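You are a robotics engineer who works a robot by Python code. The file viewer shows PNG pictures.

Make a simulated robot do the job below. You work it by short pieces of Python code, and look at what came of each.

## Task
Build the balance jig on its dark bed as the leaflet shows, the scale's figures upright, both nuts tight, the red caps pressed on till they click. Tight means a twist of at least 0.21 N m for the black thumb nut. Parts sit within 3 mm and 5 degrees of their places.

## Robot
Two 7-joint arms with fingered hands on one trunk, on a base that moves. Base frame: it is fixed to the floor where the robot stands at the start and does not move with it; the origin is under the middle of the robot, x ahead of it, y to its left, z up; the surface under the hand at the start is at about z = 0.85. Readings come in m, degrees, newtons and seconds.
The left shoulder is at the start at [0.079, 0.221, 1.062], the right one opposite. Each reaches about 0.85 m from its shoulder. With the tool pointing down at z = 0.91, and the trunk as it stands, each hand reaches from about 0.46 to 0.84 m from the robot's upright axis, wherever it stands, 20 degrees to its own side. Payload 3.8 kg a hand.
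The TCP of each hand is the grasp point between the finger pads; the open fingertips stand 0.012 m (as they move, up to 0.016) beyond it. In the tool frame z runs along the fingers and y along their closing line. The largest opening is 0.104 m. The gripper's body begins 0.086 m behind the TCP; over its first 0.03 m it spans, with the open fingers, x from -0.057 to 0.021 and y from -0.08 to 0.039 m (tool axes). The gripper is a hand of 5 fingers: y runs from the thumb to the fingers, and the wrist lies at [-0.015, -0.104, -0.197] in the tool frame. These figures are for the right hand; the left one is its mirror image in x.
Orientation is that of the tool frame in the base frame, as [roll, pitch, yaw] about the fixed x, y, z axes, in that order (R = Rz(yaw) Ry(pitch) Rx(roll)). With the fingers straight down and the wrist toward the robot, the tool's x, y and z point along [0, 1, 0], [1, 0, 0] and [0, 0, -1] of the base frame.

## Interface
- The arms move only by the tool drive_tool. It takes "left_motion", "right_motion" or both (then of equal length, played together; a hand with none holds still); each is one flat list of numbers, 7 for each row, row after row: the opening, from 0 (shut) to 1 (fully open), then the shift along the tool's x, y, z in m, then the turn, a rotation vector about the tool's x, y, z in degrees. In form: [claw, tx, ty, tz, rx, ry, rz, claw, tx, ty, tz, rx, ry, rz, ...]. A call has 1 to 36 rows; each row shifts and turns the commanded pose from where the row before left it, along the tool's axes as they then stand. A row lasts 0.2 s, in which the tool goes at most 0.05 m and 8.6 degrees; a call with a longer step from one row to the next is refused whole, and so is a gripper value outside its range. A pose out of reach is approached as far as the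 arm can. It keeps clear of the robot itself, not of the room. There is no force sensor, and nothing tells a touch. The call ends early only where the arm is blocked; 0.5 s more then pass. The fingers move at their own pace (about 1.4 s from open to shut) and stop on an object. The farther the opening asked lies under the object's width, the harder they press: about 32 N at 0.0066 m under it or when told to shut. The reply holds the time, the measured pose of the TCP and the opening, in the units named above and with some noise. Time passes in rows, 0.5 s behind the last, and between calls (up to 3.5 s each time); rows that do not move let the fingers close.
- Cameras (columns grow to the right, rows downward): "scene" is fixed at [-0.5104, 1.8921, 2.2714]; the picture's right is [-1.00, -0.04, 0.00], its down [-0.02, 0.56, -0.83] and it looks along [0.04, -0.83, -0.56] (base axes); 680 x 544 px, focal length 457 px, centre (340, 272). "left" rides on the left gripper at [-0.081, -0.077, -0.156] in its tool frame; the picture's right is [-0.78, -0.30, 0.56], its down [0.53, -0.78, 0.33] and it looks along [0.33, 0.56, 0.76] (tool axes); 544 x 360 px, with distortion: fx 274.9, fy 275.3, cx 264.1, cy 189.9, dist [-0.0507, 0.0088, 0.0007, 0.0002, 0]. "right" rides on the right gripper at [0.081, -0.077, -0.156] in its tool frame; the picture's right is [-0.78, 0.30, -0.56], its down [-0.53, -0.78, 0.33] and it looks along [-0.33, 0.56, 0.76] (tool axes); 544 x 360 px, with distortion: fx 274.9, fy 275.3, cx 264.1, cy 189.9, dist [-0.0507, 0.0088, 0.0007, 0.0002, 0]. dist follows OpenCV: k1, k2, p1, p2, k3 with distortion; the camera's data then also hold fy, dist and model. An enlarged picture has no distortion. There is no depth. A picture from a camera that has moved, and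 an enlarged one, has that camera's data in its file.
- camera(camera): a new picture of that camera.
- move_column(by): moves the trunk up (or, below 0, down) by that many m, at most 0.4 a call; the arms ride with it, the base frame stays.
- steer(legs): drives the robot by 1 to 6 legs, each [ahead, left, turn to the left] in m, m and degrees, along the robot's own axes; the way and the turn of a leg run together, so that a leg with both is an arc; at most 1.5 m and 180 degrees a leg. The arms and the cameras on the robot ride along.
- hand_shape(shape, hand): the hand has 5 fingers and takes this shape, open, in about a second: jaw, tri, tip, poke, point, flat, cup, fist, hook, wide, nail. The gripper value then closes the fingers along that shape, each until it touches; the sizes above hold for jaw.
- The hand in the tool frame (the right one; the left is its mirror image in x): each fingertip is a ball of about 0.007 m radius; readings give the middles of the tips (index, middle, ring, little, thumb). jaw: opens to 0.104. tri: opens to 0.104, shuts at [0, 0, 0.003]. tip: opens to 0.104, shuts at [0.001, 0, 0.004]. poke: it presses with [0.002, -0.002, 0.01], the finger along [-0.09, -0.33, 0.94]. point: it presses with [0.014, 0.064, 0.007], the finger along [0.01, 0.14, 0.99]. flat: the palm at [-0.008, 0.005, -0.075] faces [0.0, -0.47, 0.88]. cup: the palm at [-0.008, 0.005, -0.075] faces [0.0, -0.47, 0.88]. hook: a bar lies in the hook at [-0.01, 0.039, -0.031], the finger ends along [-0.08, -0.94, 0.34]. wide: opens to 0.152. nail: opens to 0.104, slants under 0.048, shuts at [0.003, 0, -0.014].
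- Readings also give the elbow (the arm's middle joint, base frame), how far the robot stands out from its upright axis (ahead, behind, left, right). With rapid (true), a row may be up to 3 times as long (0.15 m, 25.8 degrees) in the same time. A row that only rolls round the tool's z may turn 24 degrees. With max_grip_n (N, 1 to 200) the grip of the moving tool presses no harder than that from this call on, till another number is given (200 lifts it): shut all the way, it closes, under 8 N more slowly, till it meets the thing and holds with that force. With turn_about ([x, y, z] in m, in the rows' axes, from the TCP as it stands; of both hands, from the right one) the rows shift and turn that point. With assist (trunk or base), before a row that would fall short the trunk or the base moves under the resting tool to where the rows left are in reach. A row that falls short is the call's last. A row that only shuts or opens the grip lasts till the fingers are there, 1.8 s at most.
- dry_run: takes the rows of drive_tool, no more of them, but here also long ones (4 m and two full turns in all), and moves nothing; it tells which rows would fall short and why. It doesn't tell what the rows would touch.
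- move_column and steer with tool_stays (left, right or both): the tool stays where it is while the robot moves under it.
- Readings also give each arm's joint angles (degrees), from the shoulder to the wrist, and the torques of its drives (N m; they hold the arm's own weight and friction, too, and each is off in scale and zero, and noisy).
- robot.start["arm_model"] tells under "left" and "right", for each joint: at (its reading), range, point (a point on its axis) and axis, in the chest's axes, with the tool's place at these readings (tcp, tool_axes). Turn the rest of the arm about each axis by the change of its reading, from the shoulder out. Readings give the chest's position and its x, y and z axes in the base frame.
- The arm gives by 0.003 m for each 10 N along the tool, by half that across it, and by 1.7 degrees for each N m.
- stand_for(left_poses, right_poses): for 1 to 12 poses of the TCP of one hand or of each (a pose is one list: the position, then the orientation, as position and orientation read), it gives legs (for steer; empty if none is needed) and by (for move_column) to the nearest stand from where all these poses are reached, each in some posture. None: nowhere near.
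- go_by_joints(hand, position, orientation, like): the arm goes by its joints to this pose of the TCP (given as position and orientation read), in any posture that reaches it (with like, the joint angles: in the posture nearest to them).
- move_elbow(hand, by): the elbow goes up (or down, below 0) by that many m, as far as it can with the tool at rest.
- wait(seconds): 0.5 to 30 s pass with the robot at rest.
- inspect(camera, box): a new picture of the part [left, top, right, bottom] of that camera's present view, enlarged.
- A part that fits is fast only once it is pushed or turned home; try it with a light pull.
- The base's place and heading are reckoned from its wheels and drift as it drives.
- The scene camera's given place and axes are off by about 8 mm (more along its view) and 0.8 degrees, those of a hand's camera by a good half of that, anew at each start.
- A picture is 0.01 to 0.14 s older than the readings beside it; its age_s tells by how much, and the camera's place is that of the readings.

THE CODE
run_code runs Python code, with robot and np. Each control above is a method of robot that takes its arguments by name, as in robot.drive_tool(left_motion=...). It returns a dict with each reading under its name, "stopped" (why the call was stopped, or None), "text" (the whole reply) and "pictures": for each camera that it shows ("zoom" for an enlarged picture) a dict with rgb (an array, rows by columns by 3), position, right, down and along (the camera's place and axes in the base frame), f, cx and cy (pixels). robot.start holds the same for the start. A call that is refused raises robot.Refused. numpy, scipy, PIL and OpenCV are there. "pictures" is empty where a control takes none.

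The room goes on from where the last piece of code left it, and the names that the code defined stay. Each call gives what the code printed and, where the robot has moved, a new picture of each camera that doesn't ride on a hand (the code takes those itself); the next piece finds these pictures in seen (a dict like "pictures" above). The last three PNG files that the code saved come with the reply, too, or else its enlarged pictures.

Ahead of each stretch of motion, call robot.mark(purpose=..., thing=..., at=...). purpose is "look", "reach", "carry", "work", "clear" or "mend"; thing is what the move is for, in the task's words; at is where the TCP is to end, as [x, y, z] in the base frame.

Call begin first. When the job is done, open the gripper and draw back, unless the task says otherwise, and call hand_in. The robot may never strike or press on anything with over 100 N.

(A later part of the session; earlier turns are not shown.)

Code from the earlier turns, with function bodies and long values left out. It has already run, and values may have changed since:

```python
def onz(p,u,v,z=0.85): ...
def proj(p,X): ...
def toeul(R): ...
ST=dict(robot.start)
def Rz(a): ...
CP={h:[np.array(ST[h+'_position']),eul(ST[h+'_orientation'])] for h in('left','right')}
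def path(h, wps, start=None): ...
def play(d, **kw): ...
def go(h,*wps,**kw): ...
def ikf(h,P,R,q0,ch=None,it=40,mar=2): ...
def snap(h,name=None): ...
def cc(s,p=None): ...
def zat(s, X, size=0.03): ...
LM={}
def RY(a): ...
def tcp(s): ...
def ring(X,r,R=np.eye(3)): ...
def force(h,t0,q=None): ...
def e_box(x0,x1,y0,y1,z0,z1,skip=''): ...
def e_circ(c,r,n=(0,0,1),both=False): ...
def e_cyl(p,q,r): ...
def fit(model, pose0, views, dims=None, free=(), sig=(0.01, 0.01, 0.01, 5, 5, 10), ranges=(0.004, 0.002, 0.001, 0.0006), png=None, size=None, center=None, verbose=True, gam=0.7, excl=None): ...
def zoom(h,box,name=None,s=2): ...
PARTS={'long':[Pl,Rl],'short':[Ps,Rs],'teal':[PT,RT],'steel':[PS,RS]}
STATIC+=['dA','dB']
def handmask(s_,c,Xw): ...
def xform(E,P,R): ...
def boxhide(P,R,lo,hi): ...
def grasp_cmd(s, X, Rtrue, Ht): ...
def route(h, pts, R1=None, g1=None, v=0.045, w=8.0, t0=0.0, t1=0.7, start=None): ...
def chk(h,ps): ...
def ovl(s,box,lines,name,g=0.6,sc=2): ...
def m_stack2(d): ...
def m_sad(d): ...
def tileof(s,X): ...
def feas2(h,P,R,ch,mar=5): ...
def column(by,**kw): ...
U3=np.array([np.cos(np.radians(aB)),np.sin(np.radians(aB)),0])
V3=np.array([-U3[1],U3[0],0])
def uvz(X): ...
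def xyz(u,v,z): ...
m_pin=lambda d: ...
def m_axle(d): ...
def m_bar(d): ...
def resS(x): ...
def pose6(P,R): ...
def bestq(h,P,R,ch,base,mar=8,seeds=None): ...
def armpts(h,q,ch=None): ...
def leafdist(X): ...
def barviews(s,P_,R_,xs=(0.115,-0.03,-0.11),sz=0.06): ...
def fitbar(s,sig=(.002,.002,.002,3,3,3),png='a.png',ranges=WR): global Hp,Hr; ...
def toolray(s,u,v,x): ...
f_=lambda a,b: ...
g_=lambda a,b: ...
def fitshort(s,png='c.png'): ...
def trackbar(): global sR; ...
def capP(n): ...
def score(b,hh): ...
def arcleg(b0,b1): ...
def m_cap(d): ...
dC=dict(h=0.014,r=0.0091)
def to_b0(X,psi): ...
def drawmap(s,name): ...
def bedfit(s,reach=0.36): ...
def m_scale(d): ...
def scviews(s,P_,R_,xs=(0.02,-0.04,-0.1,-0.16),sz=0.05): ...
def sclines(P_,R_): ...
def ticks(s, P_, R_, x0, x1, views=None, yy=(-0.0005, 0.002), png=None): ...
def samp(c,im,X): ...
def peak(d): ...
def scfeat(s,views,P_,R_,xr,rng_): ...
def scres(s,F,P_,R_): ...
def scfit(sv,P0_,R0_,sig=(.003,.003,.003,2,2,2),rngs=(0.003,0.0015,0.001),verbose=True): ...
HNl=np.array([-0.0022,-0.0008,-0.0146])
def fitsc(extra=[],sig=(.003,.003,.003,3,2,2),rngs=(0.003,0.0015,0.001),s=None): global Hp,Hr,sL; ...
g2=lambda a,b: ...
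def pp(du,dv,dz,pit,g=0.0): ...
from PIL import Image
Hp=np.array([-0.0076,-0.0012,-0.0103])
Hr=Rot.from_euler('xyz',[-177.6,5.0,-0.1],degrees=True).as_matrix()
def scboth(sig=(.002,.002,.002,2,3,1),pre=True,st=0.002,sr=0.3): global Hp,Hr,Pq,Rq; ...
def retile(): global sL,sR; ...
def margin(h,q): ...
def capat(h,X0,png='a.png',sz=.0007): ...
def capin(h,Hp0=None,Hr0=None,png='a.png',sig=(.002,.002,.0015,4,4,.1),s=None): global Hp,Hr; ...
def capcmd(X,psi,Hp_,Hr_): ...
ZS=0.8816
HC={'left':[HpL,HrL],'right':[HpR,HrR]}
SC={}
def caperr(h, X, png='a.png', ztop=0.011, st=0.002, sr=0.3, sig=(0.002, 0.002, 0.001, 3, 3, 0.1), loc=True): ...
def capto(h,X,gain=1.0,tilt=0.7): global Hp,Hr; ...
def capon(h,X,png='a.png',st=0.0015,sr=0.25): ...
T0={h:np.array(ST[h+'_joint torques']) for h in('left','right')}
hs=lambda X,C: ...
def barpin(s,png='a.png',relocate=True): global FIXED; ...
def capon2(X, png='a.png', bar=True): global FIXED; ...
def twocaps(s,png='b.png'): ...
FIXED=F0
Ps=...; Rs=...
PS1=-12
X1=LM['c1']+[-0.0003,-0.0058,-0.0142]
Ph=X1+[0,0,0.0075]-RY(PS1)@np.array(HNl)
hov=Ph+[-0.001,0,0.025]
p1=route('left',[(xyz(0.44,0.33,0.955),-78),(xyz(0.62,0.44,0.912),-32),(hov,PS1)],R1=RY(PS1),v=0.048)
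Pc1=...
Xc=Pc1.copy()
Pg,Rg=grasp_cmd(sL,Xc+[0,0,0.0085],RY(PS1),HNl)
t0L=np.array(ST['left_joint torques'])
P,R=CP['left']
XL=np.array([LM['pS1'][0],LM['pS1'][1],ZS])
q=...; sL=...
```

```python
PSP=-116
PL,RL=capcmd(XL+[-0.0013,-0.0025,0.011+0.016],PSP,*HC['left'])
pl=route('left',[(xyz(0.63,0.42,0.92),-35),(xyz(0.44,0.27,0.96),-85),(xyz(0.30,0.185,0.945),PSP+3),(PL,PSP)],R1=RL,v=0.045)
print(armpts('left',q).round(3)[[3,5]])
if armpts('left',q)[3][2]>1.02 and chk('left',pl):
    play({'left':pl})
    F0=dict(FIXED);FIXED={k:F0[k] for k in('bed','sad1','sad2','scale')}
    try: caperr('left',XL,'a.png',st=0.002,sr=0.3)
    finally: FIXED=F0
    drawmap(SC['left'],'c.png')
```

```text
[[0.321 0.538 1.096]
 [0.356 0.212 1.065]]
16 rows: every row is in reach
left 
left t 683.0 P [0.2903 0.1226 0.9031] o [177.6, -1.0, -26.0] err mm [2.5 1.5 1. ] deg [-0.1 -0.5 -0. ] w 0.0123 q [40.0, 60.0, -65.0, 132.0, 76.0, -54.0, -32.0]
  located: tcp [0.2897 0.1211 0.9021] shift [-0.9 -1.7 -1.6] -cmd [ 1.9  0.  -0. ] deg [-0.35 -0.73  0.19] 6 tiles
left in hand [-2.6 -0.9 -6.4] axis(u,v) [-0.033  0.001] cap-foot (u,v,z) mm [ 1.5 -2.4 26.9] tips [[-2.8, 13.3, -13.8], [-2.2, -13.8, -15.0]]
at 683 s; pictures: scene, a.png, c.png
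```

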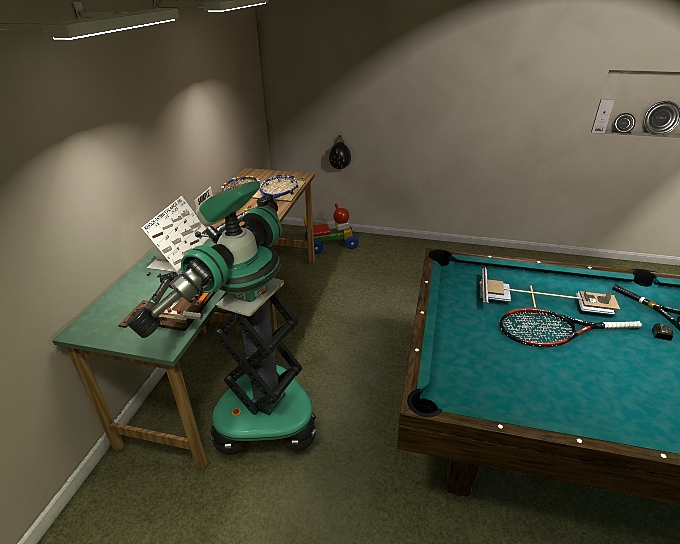

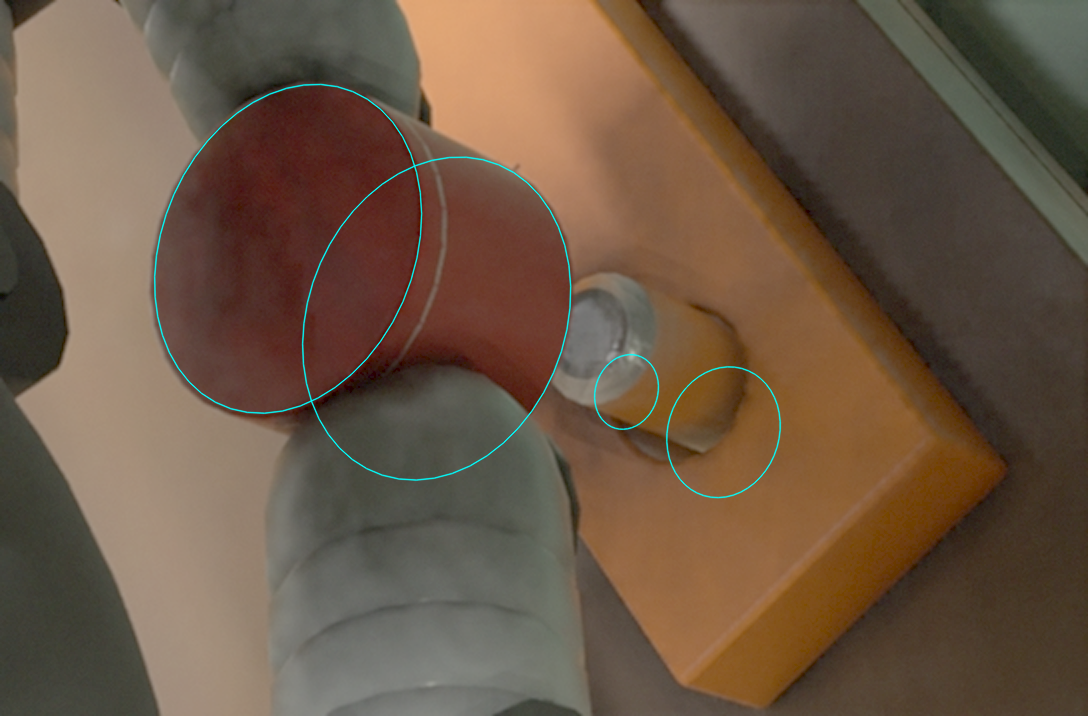

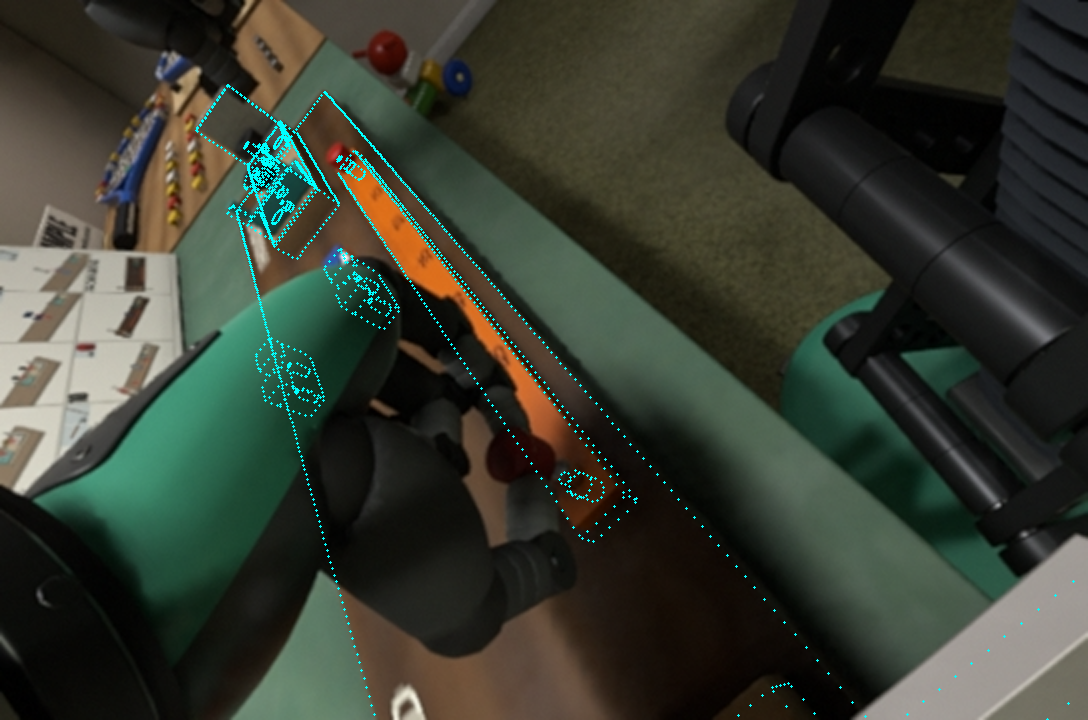

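```python
def m_end(d):
    return e_box(-0.08,0.0150,-0.011,0.011,-0.0098,0)+e_cyl([0,0,0.001],[0,0,0.009],0.004)+e_circ([0,0,0.0112],0.00245)
def m_end0(d): return e_box(-0.08,0.0150,-0.011,0.011,-0.0098,0)
def endpin(s,X0,png='a.png',pin=True,ranges=(0.002,0.001,0.0006)):
    P,R=tcp(s);Pk=P+R@HC['left'][0];Cc=cc(s)['position'];hc=boxhide(Pk,np.eye(3),[-0.0095,-0.0095,0],[0.0095,0.0095,0.015]);Re=PARTS['scale'][1]
    vs=[(s,zat(s,X0+Re@[x,0,0],0.035)) for x in(0.003,-0.035)]
    ex=lambda s_,c_,Y:handmask(s_,c_,Y)|hc(Y,Cc)|((Y-X0)@Re[:,0]<-0.06)
    X,Rx,_=fit(m_end if pin else m_end0,(X0,Re),vs,{},sig=(.003,.003,.0008,.3,.3,.4),ranges=ranges,excl=ex,png='c.png')
    e=Pk-X;print('foot',X,'cap-foot (u,v,z)',np.round([e@U3*1000,e@V3*1000,e[2]*1000],1))
    uv=proj(cc(s),(Pk+X)/2+[0,0,0.002])[0]
    ovl(s,[uv[0]-40,uv[1]-28,uv[0]+51,uv[1]+32],[ring(X,0.004),ring(X+[0,0,0.0112],0.00245),ring(Pk,0.0091)]+[np.array([e[1],e[2]]) for e in xform(m_end0({}),X,Rx) if e[0]=='l'],png,g=0.5);return X
s=SC['left'];Pk=tcp(s)[0]+tcp(s)[1]@HC['left'][0]
uv=proj(cc(s),(Pk+XL)/2+[0,0,0.005])[0];t=zoom('left',[uv[0]-45,uv[1]-30,uv[0]+46,uv[1]+30]);X0=onz(cc(s,t),592/2-.25,326/2-.25,0.893);X0[2]=ZS;print(X0,XL)
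Xe=endpin(s,X0)
```

```text
[0.2851 0.1217 0.8816] [0.2867 0.126  0.8816]
fit P [0.2855 0.1215 0.8815] rpy [ 0.17 -0.03 79.05] moved mm [ 0.4 -0.2 -0.1] deg [ 0.1  0.2 -0.4] sd [0.08 0.25 0.41] [0.17 0.16 0.08] {}
foot [0.2855 0.1215 0.8815] cap-foot (u,v,z) [ 1.8  2.3 26.9]
at 683 s; pictures: c.png, a.png
```

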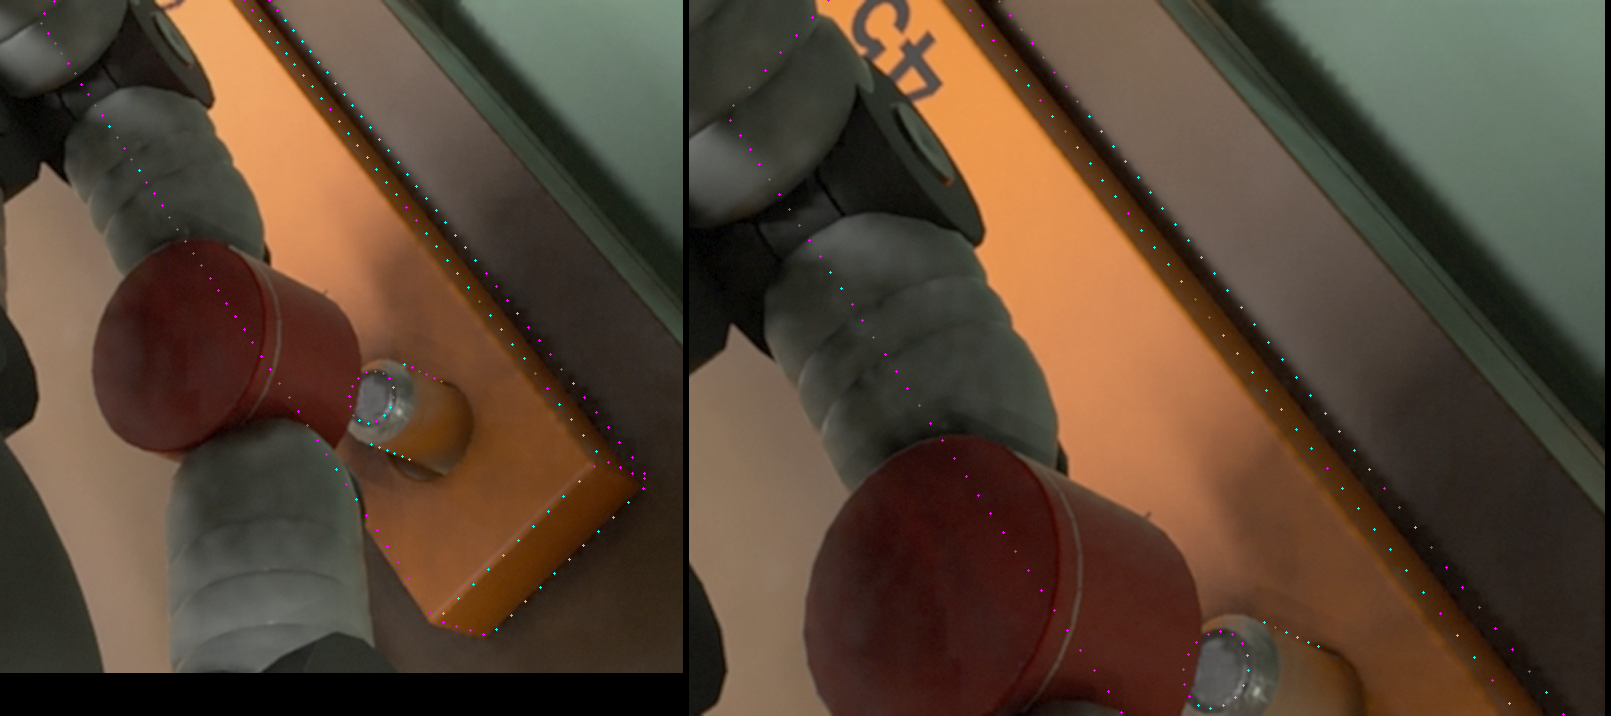

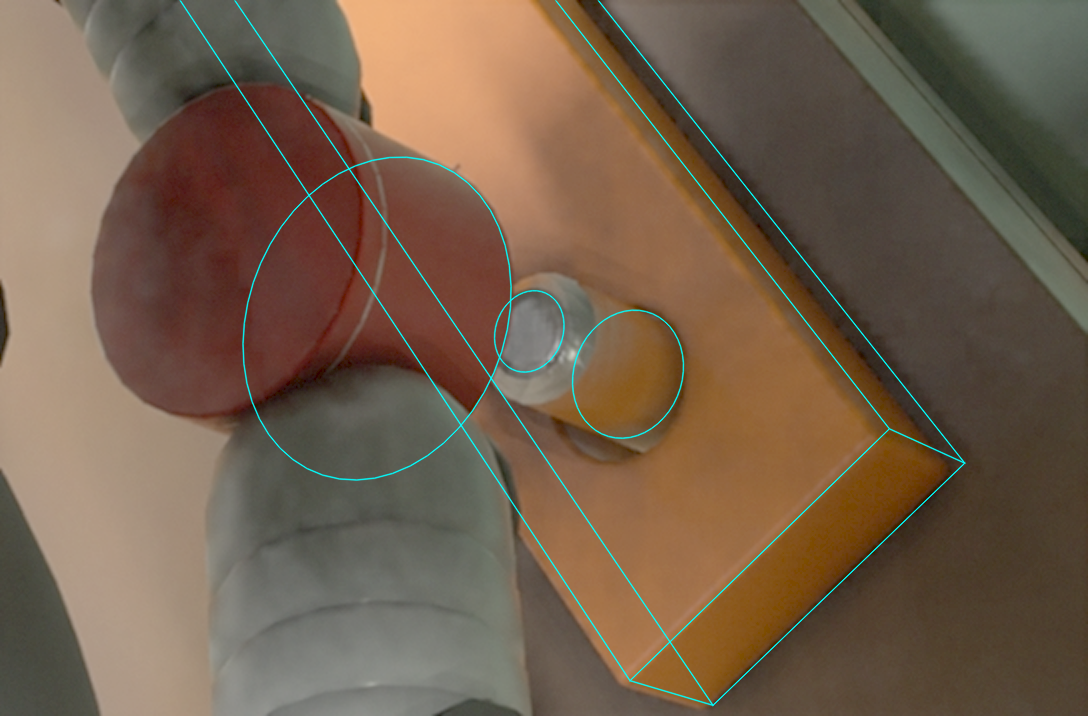

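```python
Xpin=(Xe+X0)/2;Xpin[2]=ZS
Xe0=endpin(s,Xe+0.0007*U3,pin=False,png='b.png')
dray=Xe0-cc(s)['position'];Xe0z=Xe0+dray*(ZS-Xe0[2])/dray[2];offp=Xpin-Xe0z;print('pin - end model',offp*1000)
Pc,Rc=capto('left',Xpin+[0,0,0.0145],0.85,0.7);print((Pc-CP['left'][0])*1000,toeul(Rc))
go('left',dict(P=Pc,R=Rc,n=2))
s0=s
def endlook(png='a.png'):
    s=snap('left');SC['left']=s
    # same offsets from the readings as in the located picture
    s['d']=s0['d'].copy();P,R=tcp(s)
    Pk,Rk,_=fit(m_cap,(P+R@HC['left'][0],R@HC['left'][1]),[s],dC,sig=(.001,.001,.0005,3,3,.1),ranges=(0.002,0.001,0.0006),excl=handmask,size=0.04,verbose=False);HC['left']=[R.T@(Pk-P),R.T@Rk]
    X=endpin(s,Xe0z,pin=False,png=png,ranges=(0.003,0.002,0.001,0.0006));Xp=X+offp;e=Pk-Xp
    print('in hand',(HC['left'][0]*1000).round(1),'axis',np.round([Rk[:,2]@U3,Rk[:,2]@V3],3),'CAP-PIN',np.round([e@U3*1000,e@V3*1000,e[2]*1000],1))
    uv=proj(cc(s),(Pk+X)/2+[0,0,0.002])[0]
    ovl(s,[uv[0]-40,uv[1]-28,uv[0]+51,uv[1]+32],[ring(Xp,0.004),ring(Xp+[0,0,0.0112],0.00245),ring(Pk,0.0091)]+[np.array([e[1],e[2]]) for e in xform(m_end0({}),X,PARTS['scale'][1]) if e[0]=='l'],png,g=0.5);return Xp
Xp=endlook()
```

```text
fit P [0.2866 0.1206 0.8806] rpy [-0.2   0.16 79.45] moved mm [ 0.4 -0.7 -0.9] deg [-0.2 -0.2 -0. ] sd [0.06 0.2  0.36] [0.16 0.13 0.06] {}
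foot [0.2866 0.1206 0.8806] cap-foot (u,v,z) [ 0.6  2.9 27.8]
pin - end model [-1.1065  0.3228  0.    ]
[ -2.1806  -1.4957 -12.416 ] [177.0941   0.7925 -25.9895]
left t 683.9 P [0.2891 0.1208 0.8902] o [177.2, 0.4, -26.1] err mm [3.5 1.2 0.5] deg [-0.1 -0.4 -0.1] w 0.0123 q [39.0, 59.0, -66.0, 130.0, 76.0, -54.0, -33.0]
fit P [0.2861 0.1223 0.881 ] rpy [-0.2   0.01 79.46] moved mm [-0.4  1.1 -0.6] deg [-0.  -0.2  0. ] sd [0.07 0.25 0.45] [0.17 0.14 0.06] {}
foot [0.2861 0.1223 0.881 ] cap-foot (u,v,z) [-1.3 -0.2 14.1]
in hand [-2.6 -0.8 -6.4] axis [-0.007 -0.002] CAP-PIN [-0.1 -0.3 14.1]
at 684 s; pictures: scene, b.png, c.png, a.png
```

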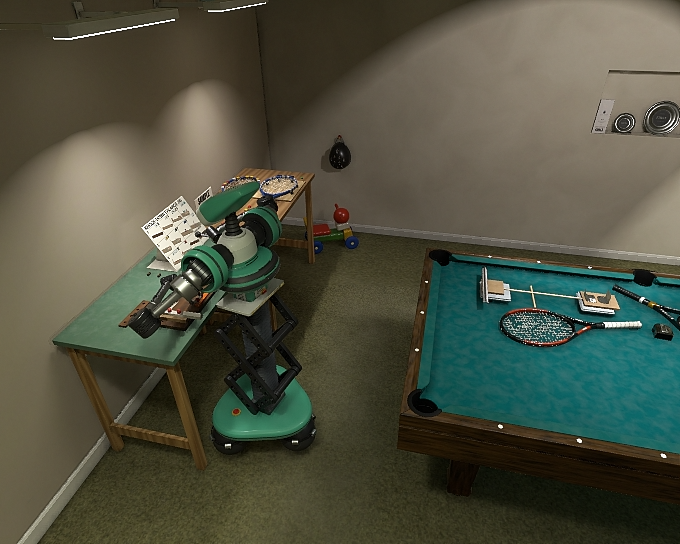

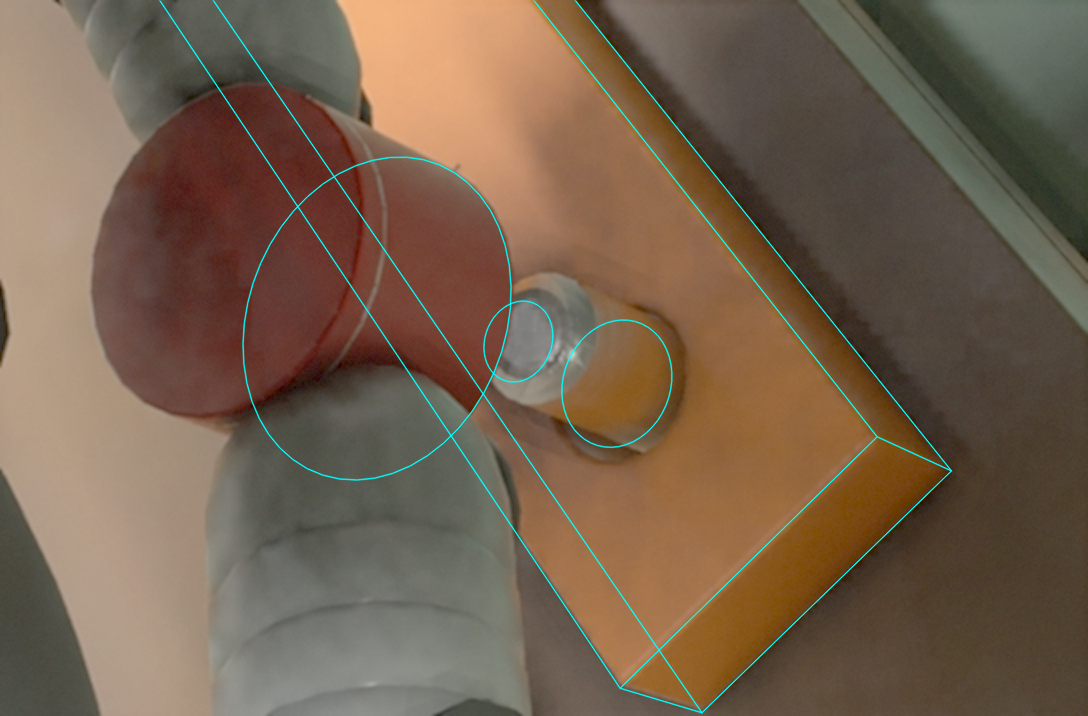

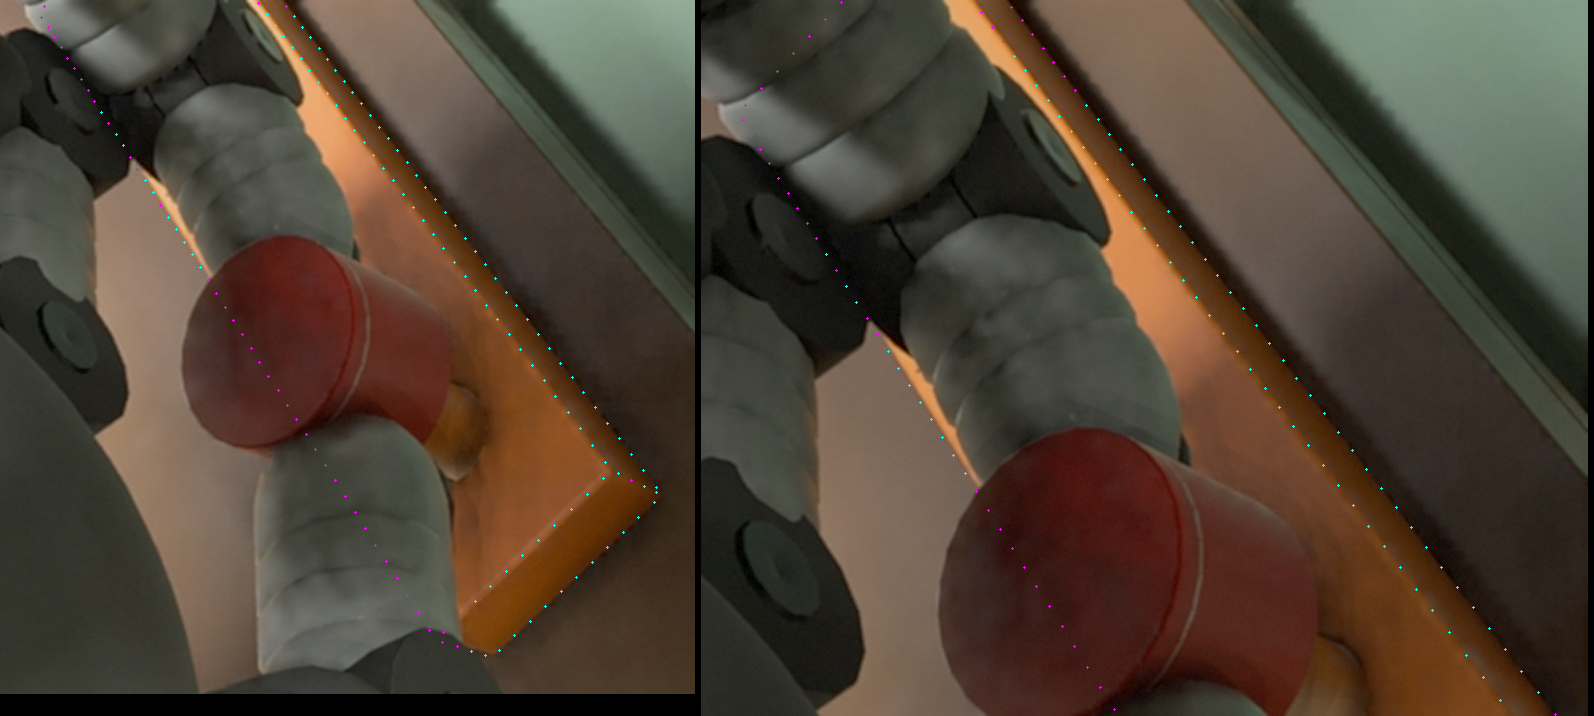

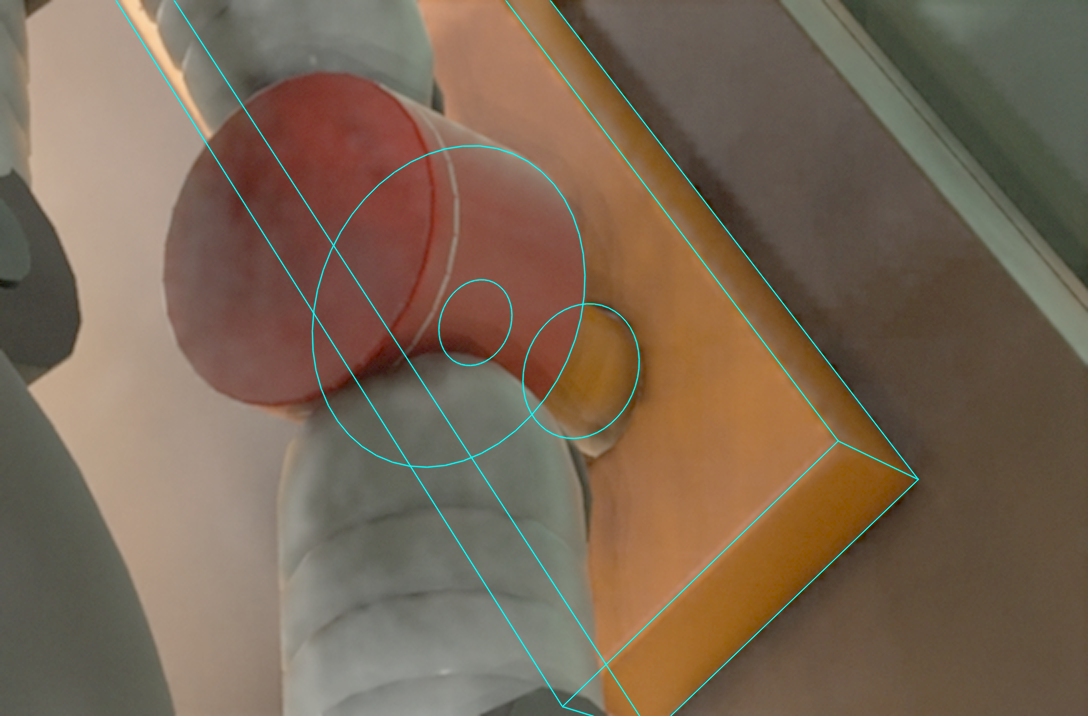

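```python
T0['left']=np.array(ST['left_joint torques'])
go('left',dict(d=0.0002*V3+np.array([0,0,-0.0025]),n=1),dict(d=[0,0,-0.005],n=2))
print(force('left',T0['left']));Xp=endlook()
```

```text
left t 684.8 P [0.2873 0.1196 0.8837] o [177.1, 0.3, -26.1] err mm [ 1.6 -0.2  1.5] deg [-0.2 -0.4 -0.1] w 0.0123 q [39.0, 59.0, -66.0, 130.0, 76.0, -53.0, -34.0]
[-0.7844  1.1631 -3.1698]
fit P [0.2867 0.1218 0.8812] rpy [-0.14  0.   79.56] moved mm [ 0.3  0.5 -0.4] deg [-0.  -0.1  0.1] sd [0.08 0.27 0.46] [0.18 0.16 0.08] {}
foot [0.2867 0.1218 0.8812] cap-foot (u,v,z) [-1.  -0.5  7.9]
in hand [-2.  -0.6 -6.8] axis [-0.091  0.029] CAP-PIN [ 0.2 -0.6  7.9]
at 685 s; pictures: scene, c.png, a.png
```

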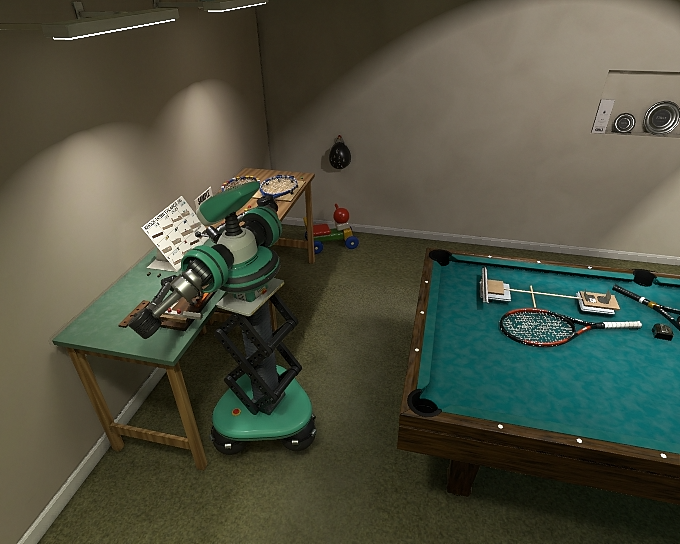

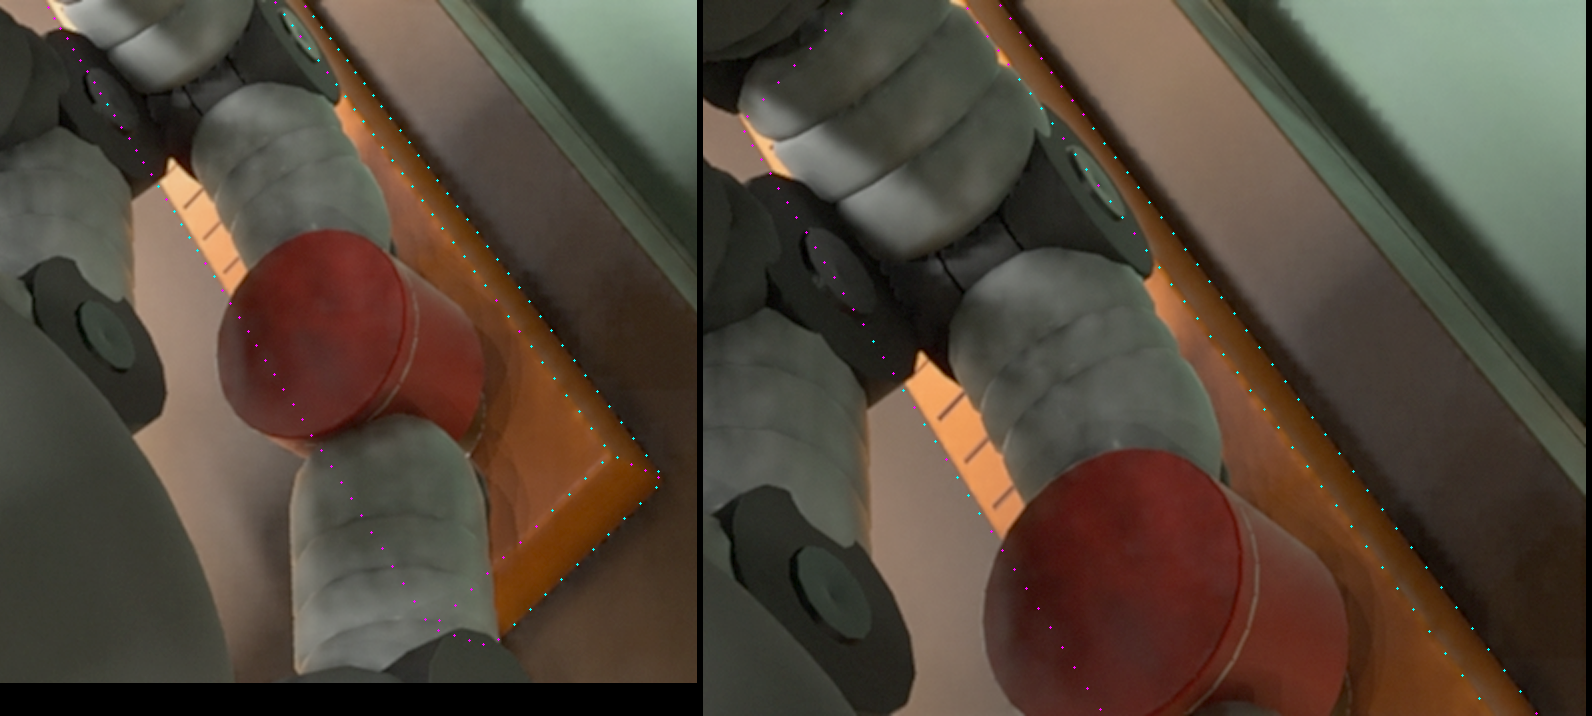

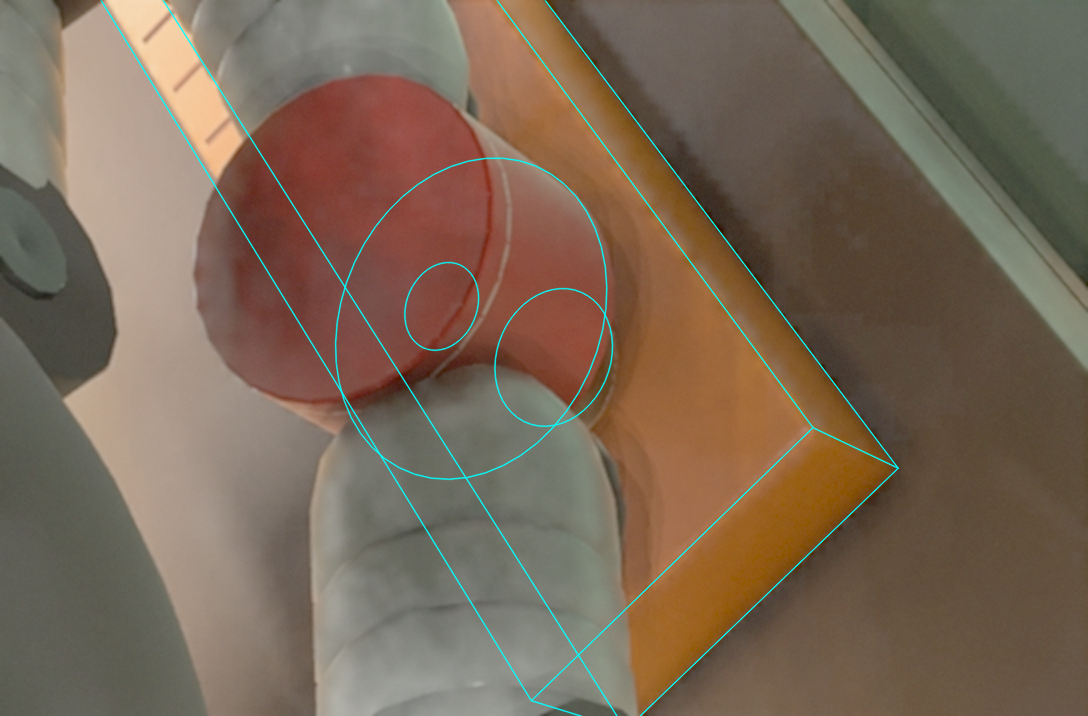

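```python
R=CP['left'][1]
go('left',dict(d=0.0009*R[:,0]+0.0002*V3+np.array([0,0,0.0003]),n=1),dict(d=[0,0,-0.005],n=2))
print(force('left',T0['left']));Xp=endlook()
```

```text
left t 685.7 P [0.288  0.1206 0.8778] o [177.2, 0.4, -26.1] err mm [1.5 1.  0.3] deg [-0.1 -0.4 -0.1] w 0.0121 q [38.0, 58.0, -66.0, 128.0, 75.0, -53.0, -34.0]
[ 0.1047 -0.1947 -1.0278]
fit P [0.2856 0.1214 0.8809] rpy [-0.25 -0.03 79.49] moved mm [-0.8  0.2 -0.7] deg [-0.  -0.2  0. ] sd [0.07 0.26 0.43] [0.17 0.16 0.07] {}
foot [0.2856 0.1214 0.8809] cap-foot (u,v,z) [-0.  -0.4  2.7]
in hand [-2.  -0.7 -6.9] axis [-0.089  0.033] CAP-PIN [ 1.1 -0.5  2.7]
at 686 s; pictures: scene, c.png, a.png
```

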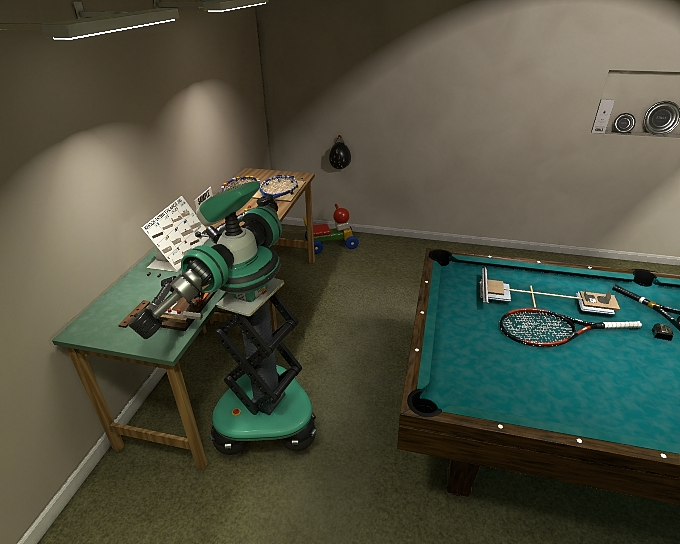

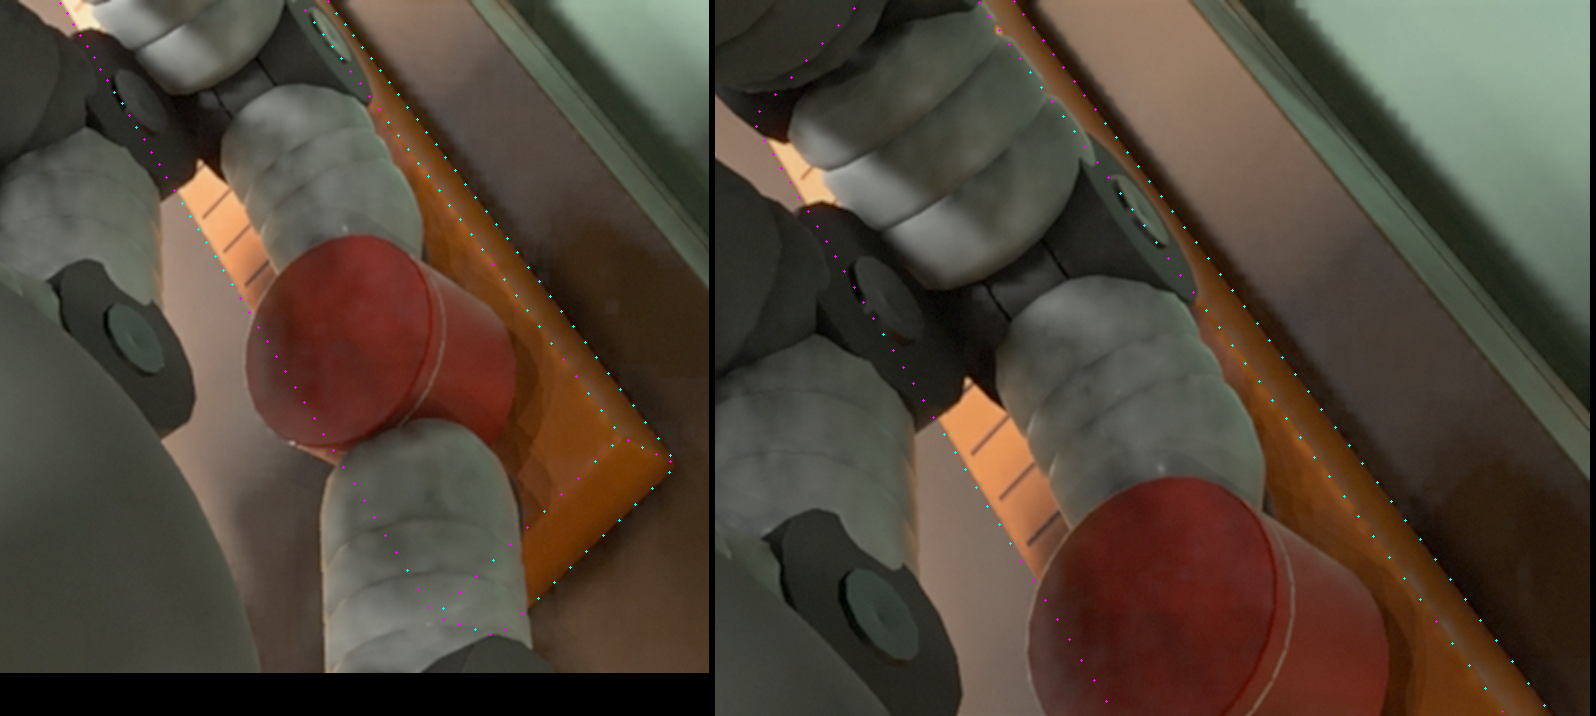

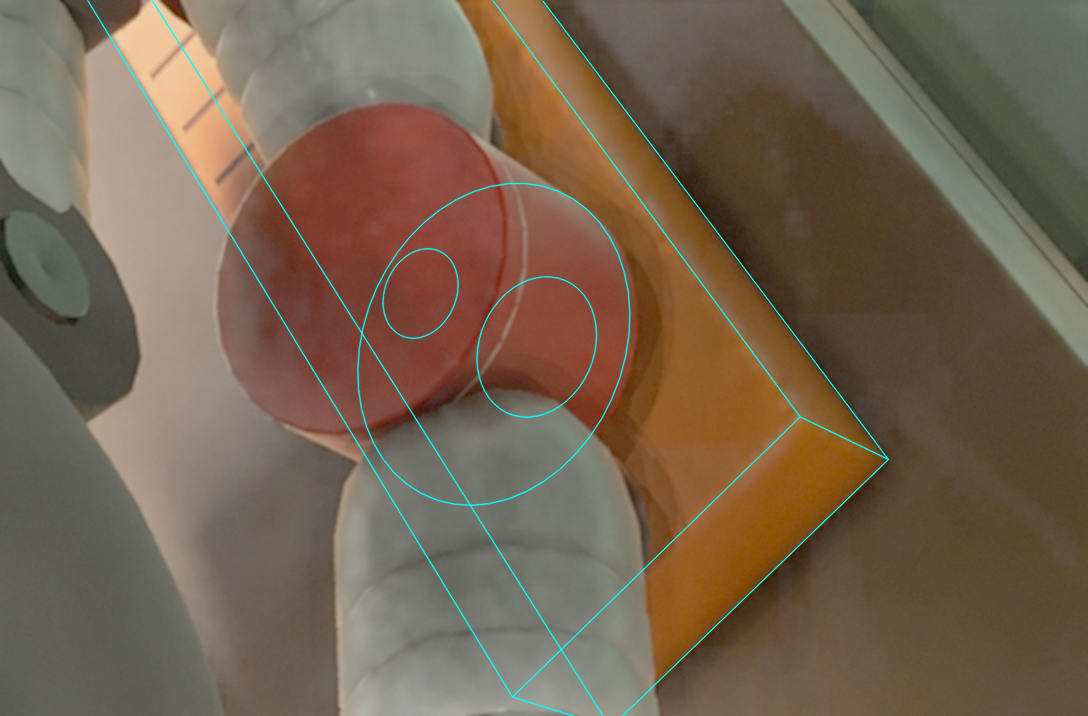

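```python
robot.mark(purpose='work',thing='red cap',at=[float(x) for x in CP['left'][0]+[0,0,0.01]])
go('left',dict(d=[0,0,-0.0005],g=0.24,jump=True,n=2),dict(d=-0.0004*V3-0.0003*U3+np.array([0,0,0.0158]),n=2),dict(d=[0,0,0],g=0.0,jump=True,n=1),dict(d=[0,0,0],n=1),max_grip_n=20)
def capon3(png='a.png'):
    h='left';s=snap(h);SC[h]=s;s['d']=s0['d'].copy();P,R=tcp(s);Cc=cc(s)['position'];Re=PARTS['scale'][1]
    hc=boxhide(Xpin,np.eye(3),[-0.011,-0.011,0],[0.011,0.011,0.017]);tips=np.array(ST[h+'_fingertips'])[[0,4]]@R.T+P
    def near(Y):
        d=(Y-Cc);d/=np.linalg.norm(d,axis=1)[:,None];m=np.zeros(len(Y),bool)
        for t_,sg in zip(tips,(1,-1)):
            for k in(0,0.01,0.02,0.03): q=t_+R@[0,sg*k,-0.3*k]-Cc;m|=np.linalg.norm(np.cross(d,q),axis=1)<0.0095
        return m
    vs=[(s,zat(s,Xe0z+Re@[x,0,0],0.035)) for x in(0.003,-0.035)]
    X,Rx,_=fit(m_end0,(Xe0z,Re),vs,{},sig=(.003,.003,.0008,.3,.3,.4),ranges=(0.003,0.002,0.001,0.0006),excl=lambda s_,c_,Y:handmask(s_,c_,Y)|hc(Y,Cc)|near(Y)|((Y-Xe0z)@Re[:,0]<-0.06),verbose=False);Xs=X+offp
    Pk,Rk,_=fit(m_cap,(Xs+[0,0,0.0005],np.eye(3)),[s],dC,sig=(.0004,.0004,.002,2,2,.1),ranges=(0.002,0.001,0.0006),excl=lambda s_,c_,Y:handmask(s_,c_,Y)|near(Y),size=0.04,verbose=False)
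    e=Pk-Xs;tw=tips-Pk
    print('seat',Xs,'cap-seat (u,v,z) mm',np.round([e@U3*1000,e@V3*1000,e[2]*1000],1),'axis',Rk[:,2].round(3),'tips on cap (u,v,z)',np.round(np.c_[tw@U3,tw@V3,tw[:,2]]*1000,1).tolist(),'F',force(h,T0[h]).round(1))
    uv=proj(cc(s),Xs+[0,0,0.006])[0]
    ovl(s,[uv[0]-45,uv[1]-30,uv[0]+46,uv[1]+30],[ring(Xs,0.0091),ring(Xs+[0,0,0.014],0.0088)]+[np.array([e[1],e[2]]) for e in xform(m_end0({}),X,Rx) if e[0]=='l'],png,g=0.5);return Pk
T0['left']=np.array(ST['left_joint torques'])
Pk=capon3()
```

```text
left t 689.6 P [0.288  0.1214 0.8925] o [177.2, 0.4, -26.1] err mm [ 1.9  2.1 -0.3] deg [-0.1 -0.4 -0.1] w 0.0 q [39.0, 59.0, -65.0, 130.0, 76.0, -54.0, -33.0]
seat [0.285  0.1222 0.8815] cap-seat (u,v,z) mm [0.5 0.  1.8] axis [-0.009  0.028  1.   ] tips on cap (u,v,z) [[-3.2, -4.1, 22.5], [1.4, 6.7, 22.3]] F [0. 0. 0.]
at 690 s; pictures: scene, a.png
```

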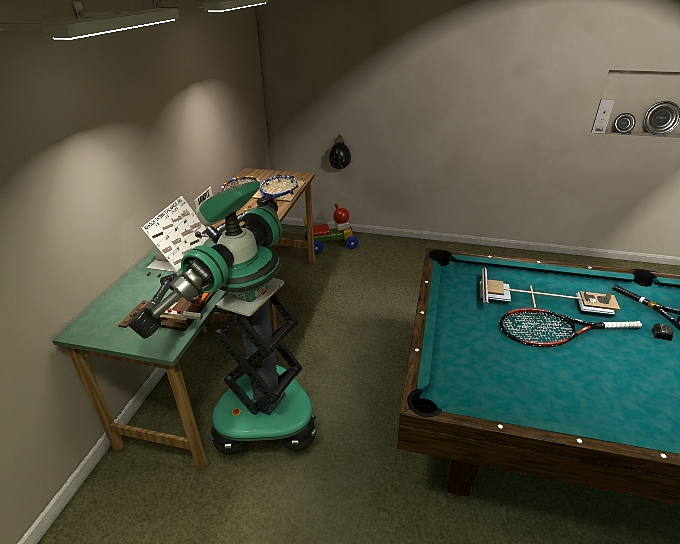

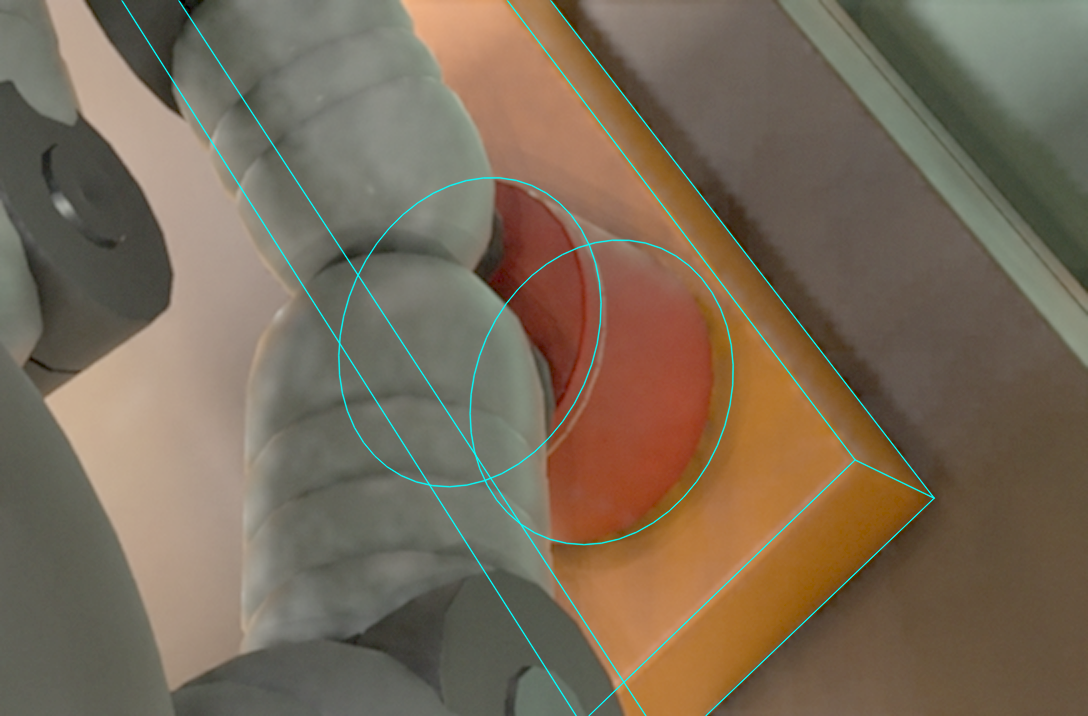

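```python
Ppre=CP['left'][0].copy()
go('left',dict(d=-0.0009*V3+0.0004*U3+np.array([0,0,-0.0012]),n=1),dict(d=[0,0,-0.0138],n=4),dict(d=[0,0,0],n=1))
Pk=capon3()
```

```text
left t 691.2 P [0.288  0.1201 0.8898] o [177.0, 0.1, -26.0] err mm [ 1.6  1.8 12. ] deg [-0.4 -0.6 -0. ] w 0.0 q [39.0, 58.0, -66.0, 130.0, 76.0, -54.0, -33.0]
seat [0.2851 0.1222 0.8815] cap-seat (u,v,z) mm [0.3 0.1 0.5] axis [-0.018  0.031  0.999] tips on cap (u,v,z) [[-2.9, -4.5, 19.6], [1.9, 4.3, 22.3]] F [ -1.4  -3.9 -24.6]
at 691 s; pictures: scene, a.png
```

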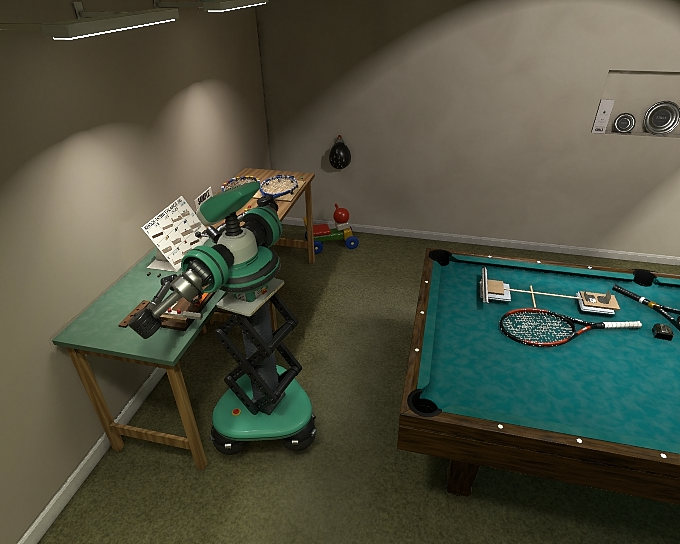

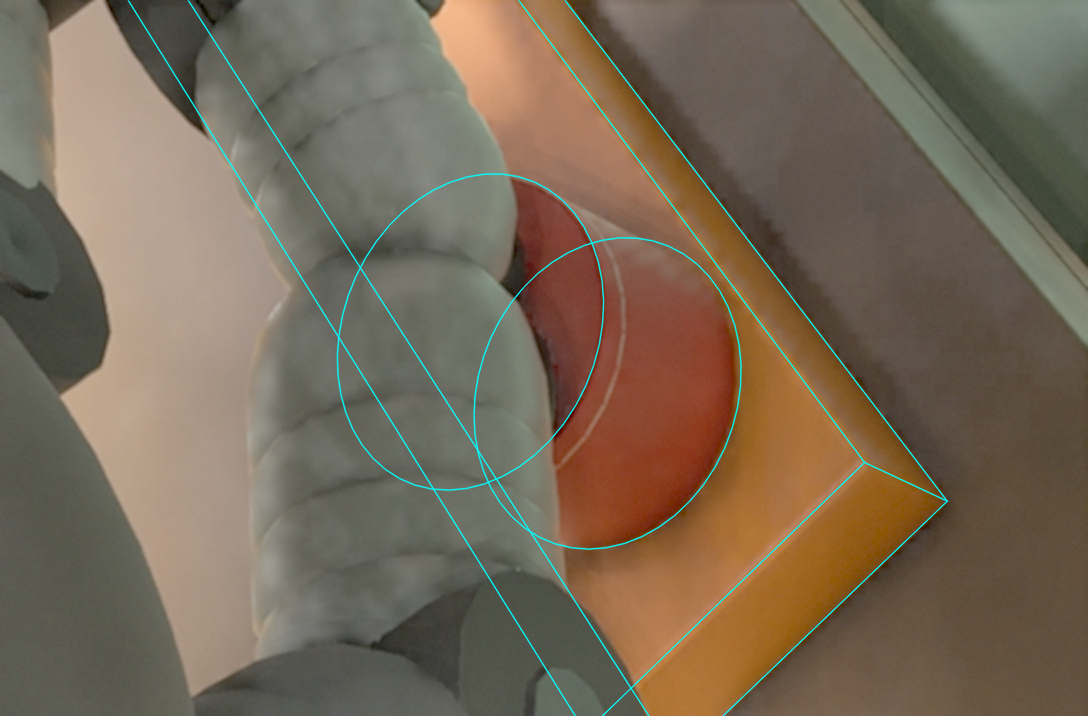

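```python
P,R=CP['left'];P1=Ppre-0.0005*V3+[0,0,0.001];P2=P1-[0,0,0.0166]
go('left',dict(P=P+[0,0,0.012],n=2),dict(P=P1,n=1),dict(P=P1,g=0.27,jump=True,n=1),dict(P=P1,n=1),dict(P=P2,n=3))
T0['left']=np.array(ST['left_joint torques'])
Pk=capon3('b.png')
```

```text
left t 693.8 P [0.2869 0.1224 0.8756] o [177.3, 0.5, -26.1] err mm [ 0.8  3.6 -1.6] deg [ 0.1 -0.4 -0.1] w 0.0277 q [38.0, 58.0, -66.0, 128.0, 75.0, -53.0, -34.0]
seat [0.2844 0.1235 0.8816] cap-seat (u,v,z) mm [ 0.2 -0.1  0. ] axis [0.009 0.008 1.   ] tips on cap (u,v,z) [[-3.5, -21.6, 7.3], [6.8, 19.6, 6.4]] F [0. 0. 0.]
at 694 s; pictures: scene, b.png
```

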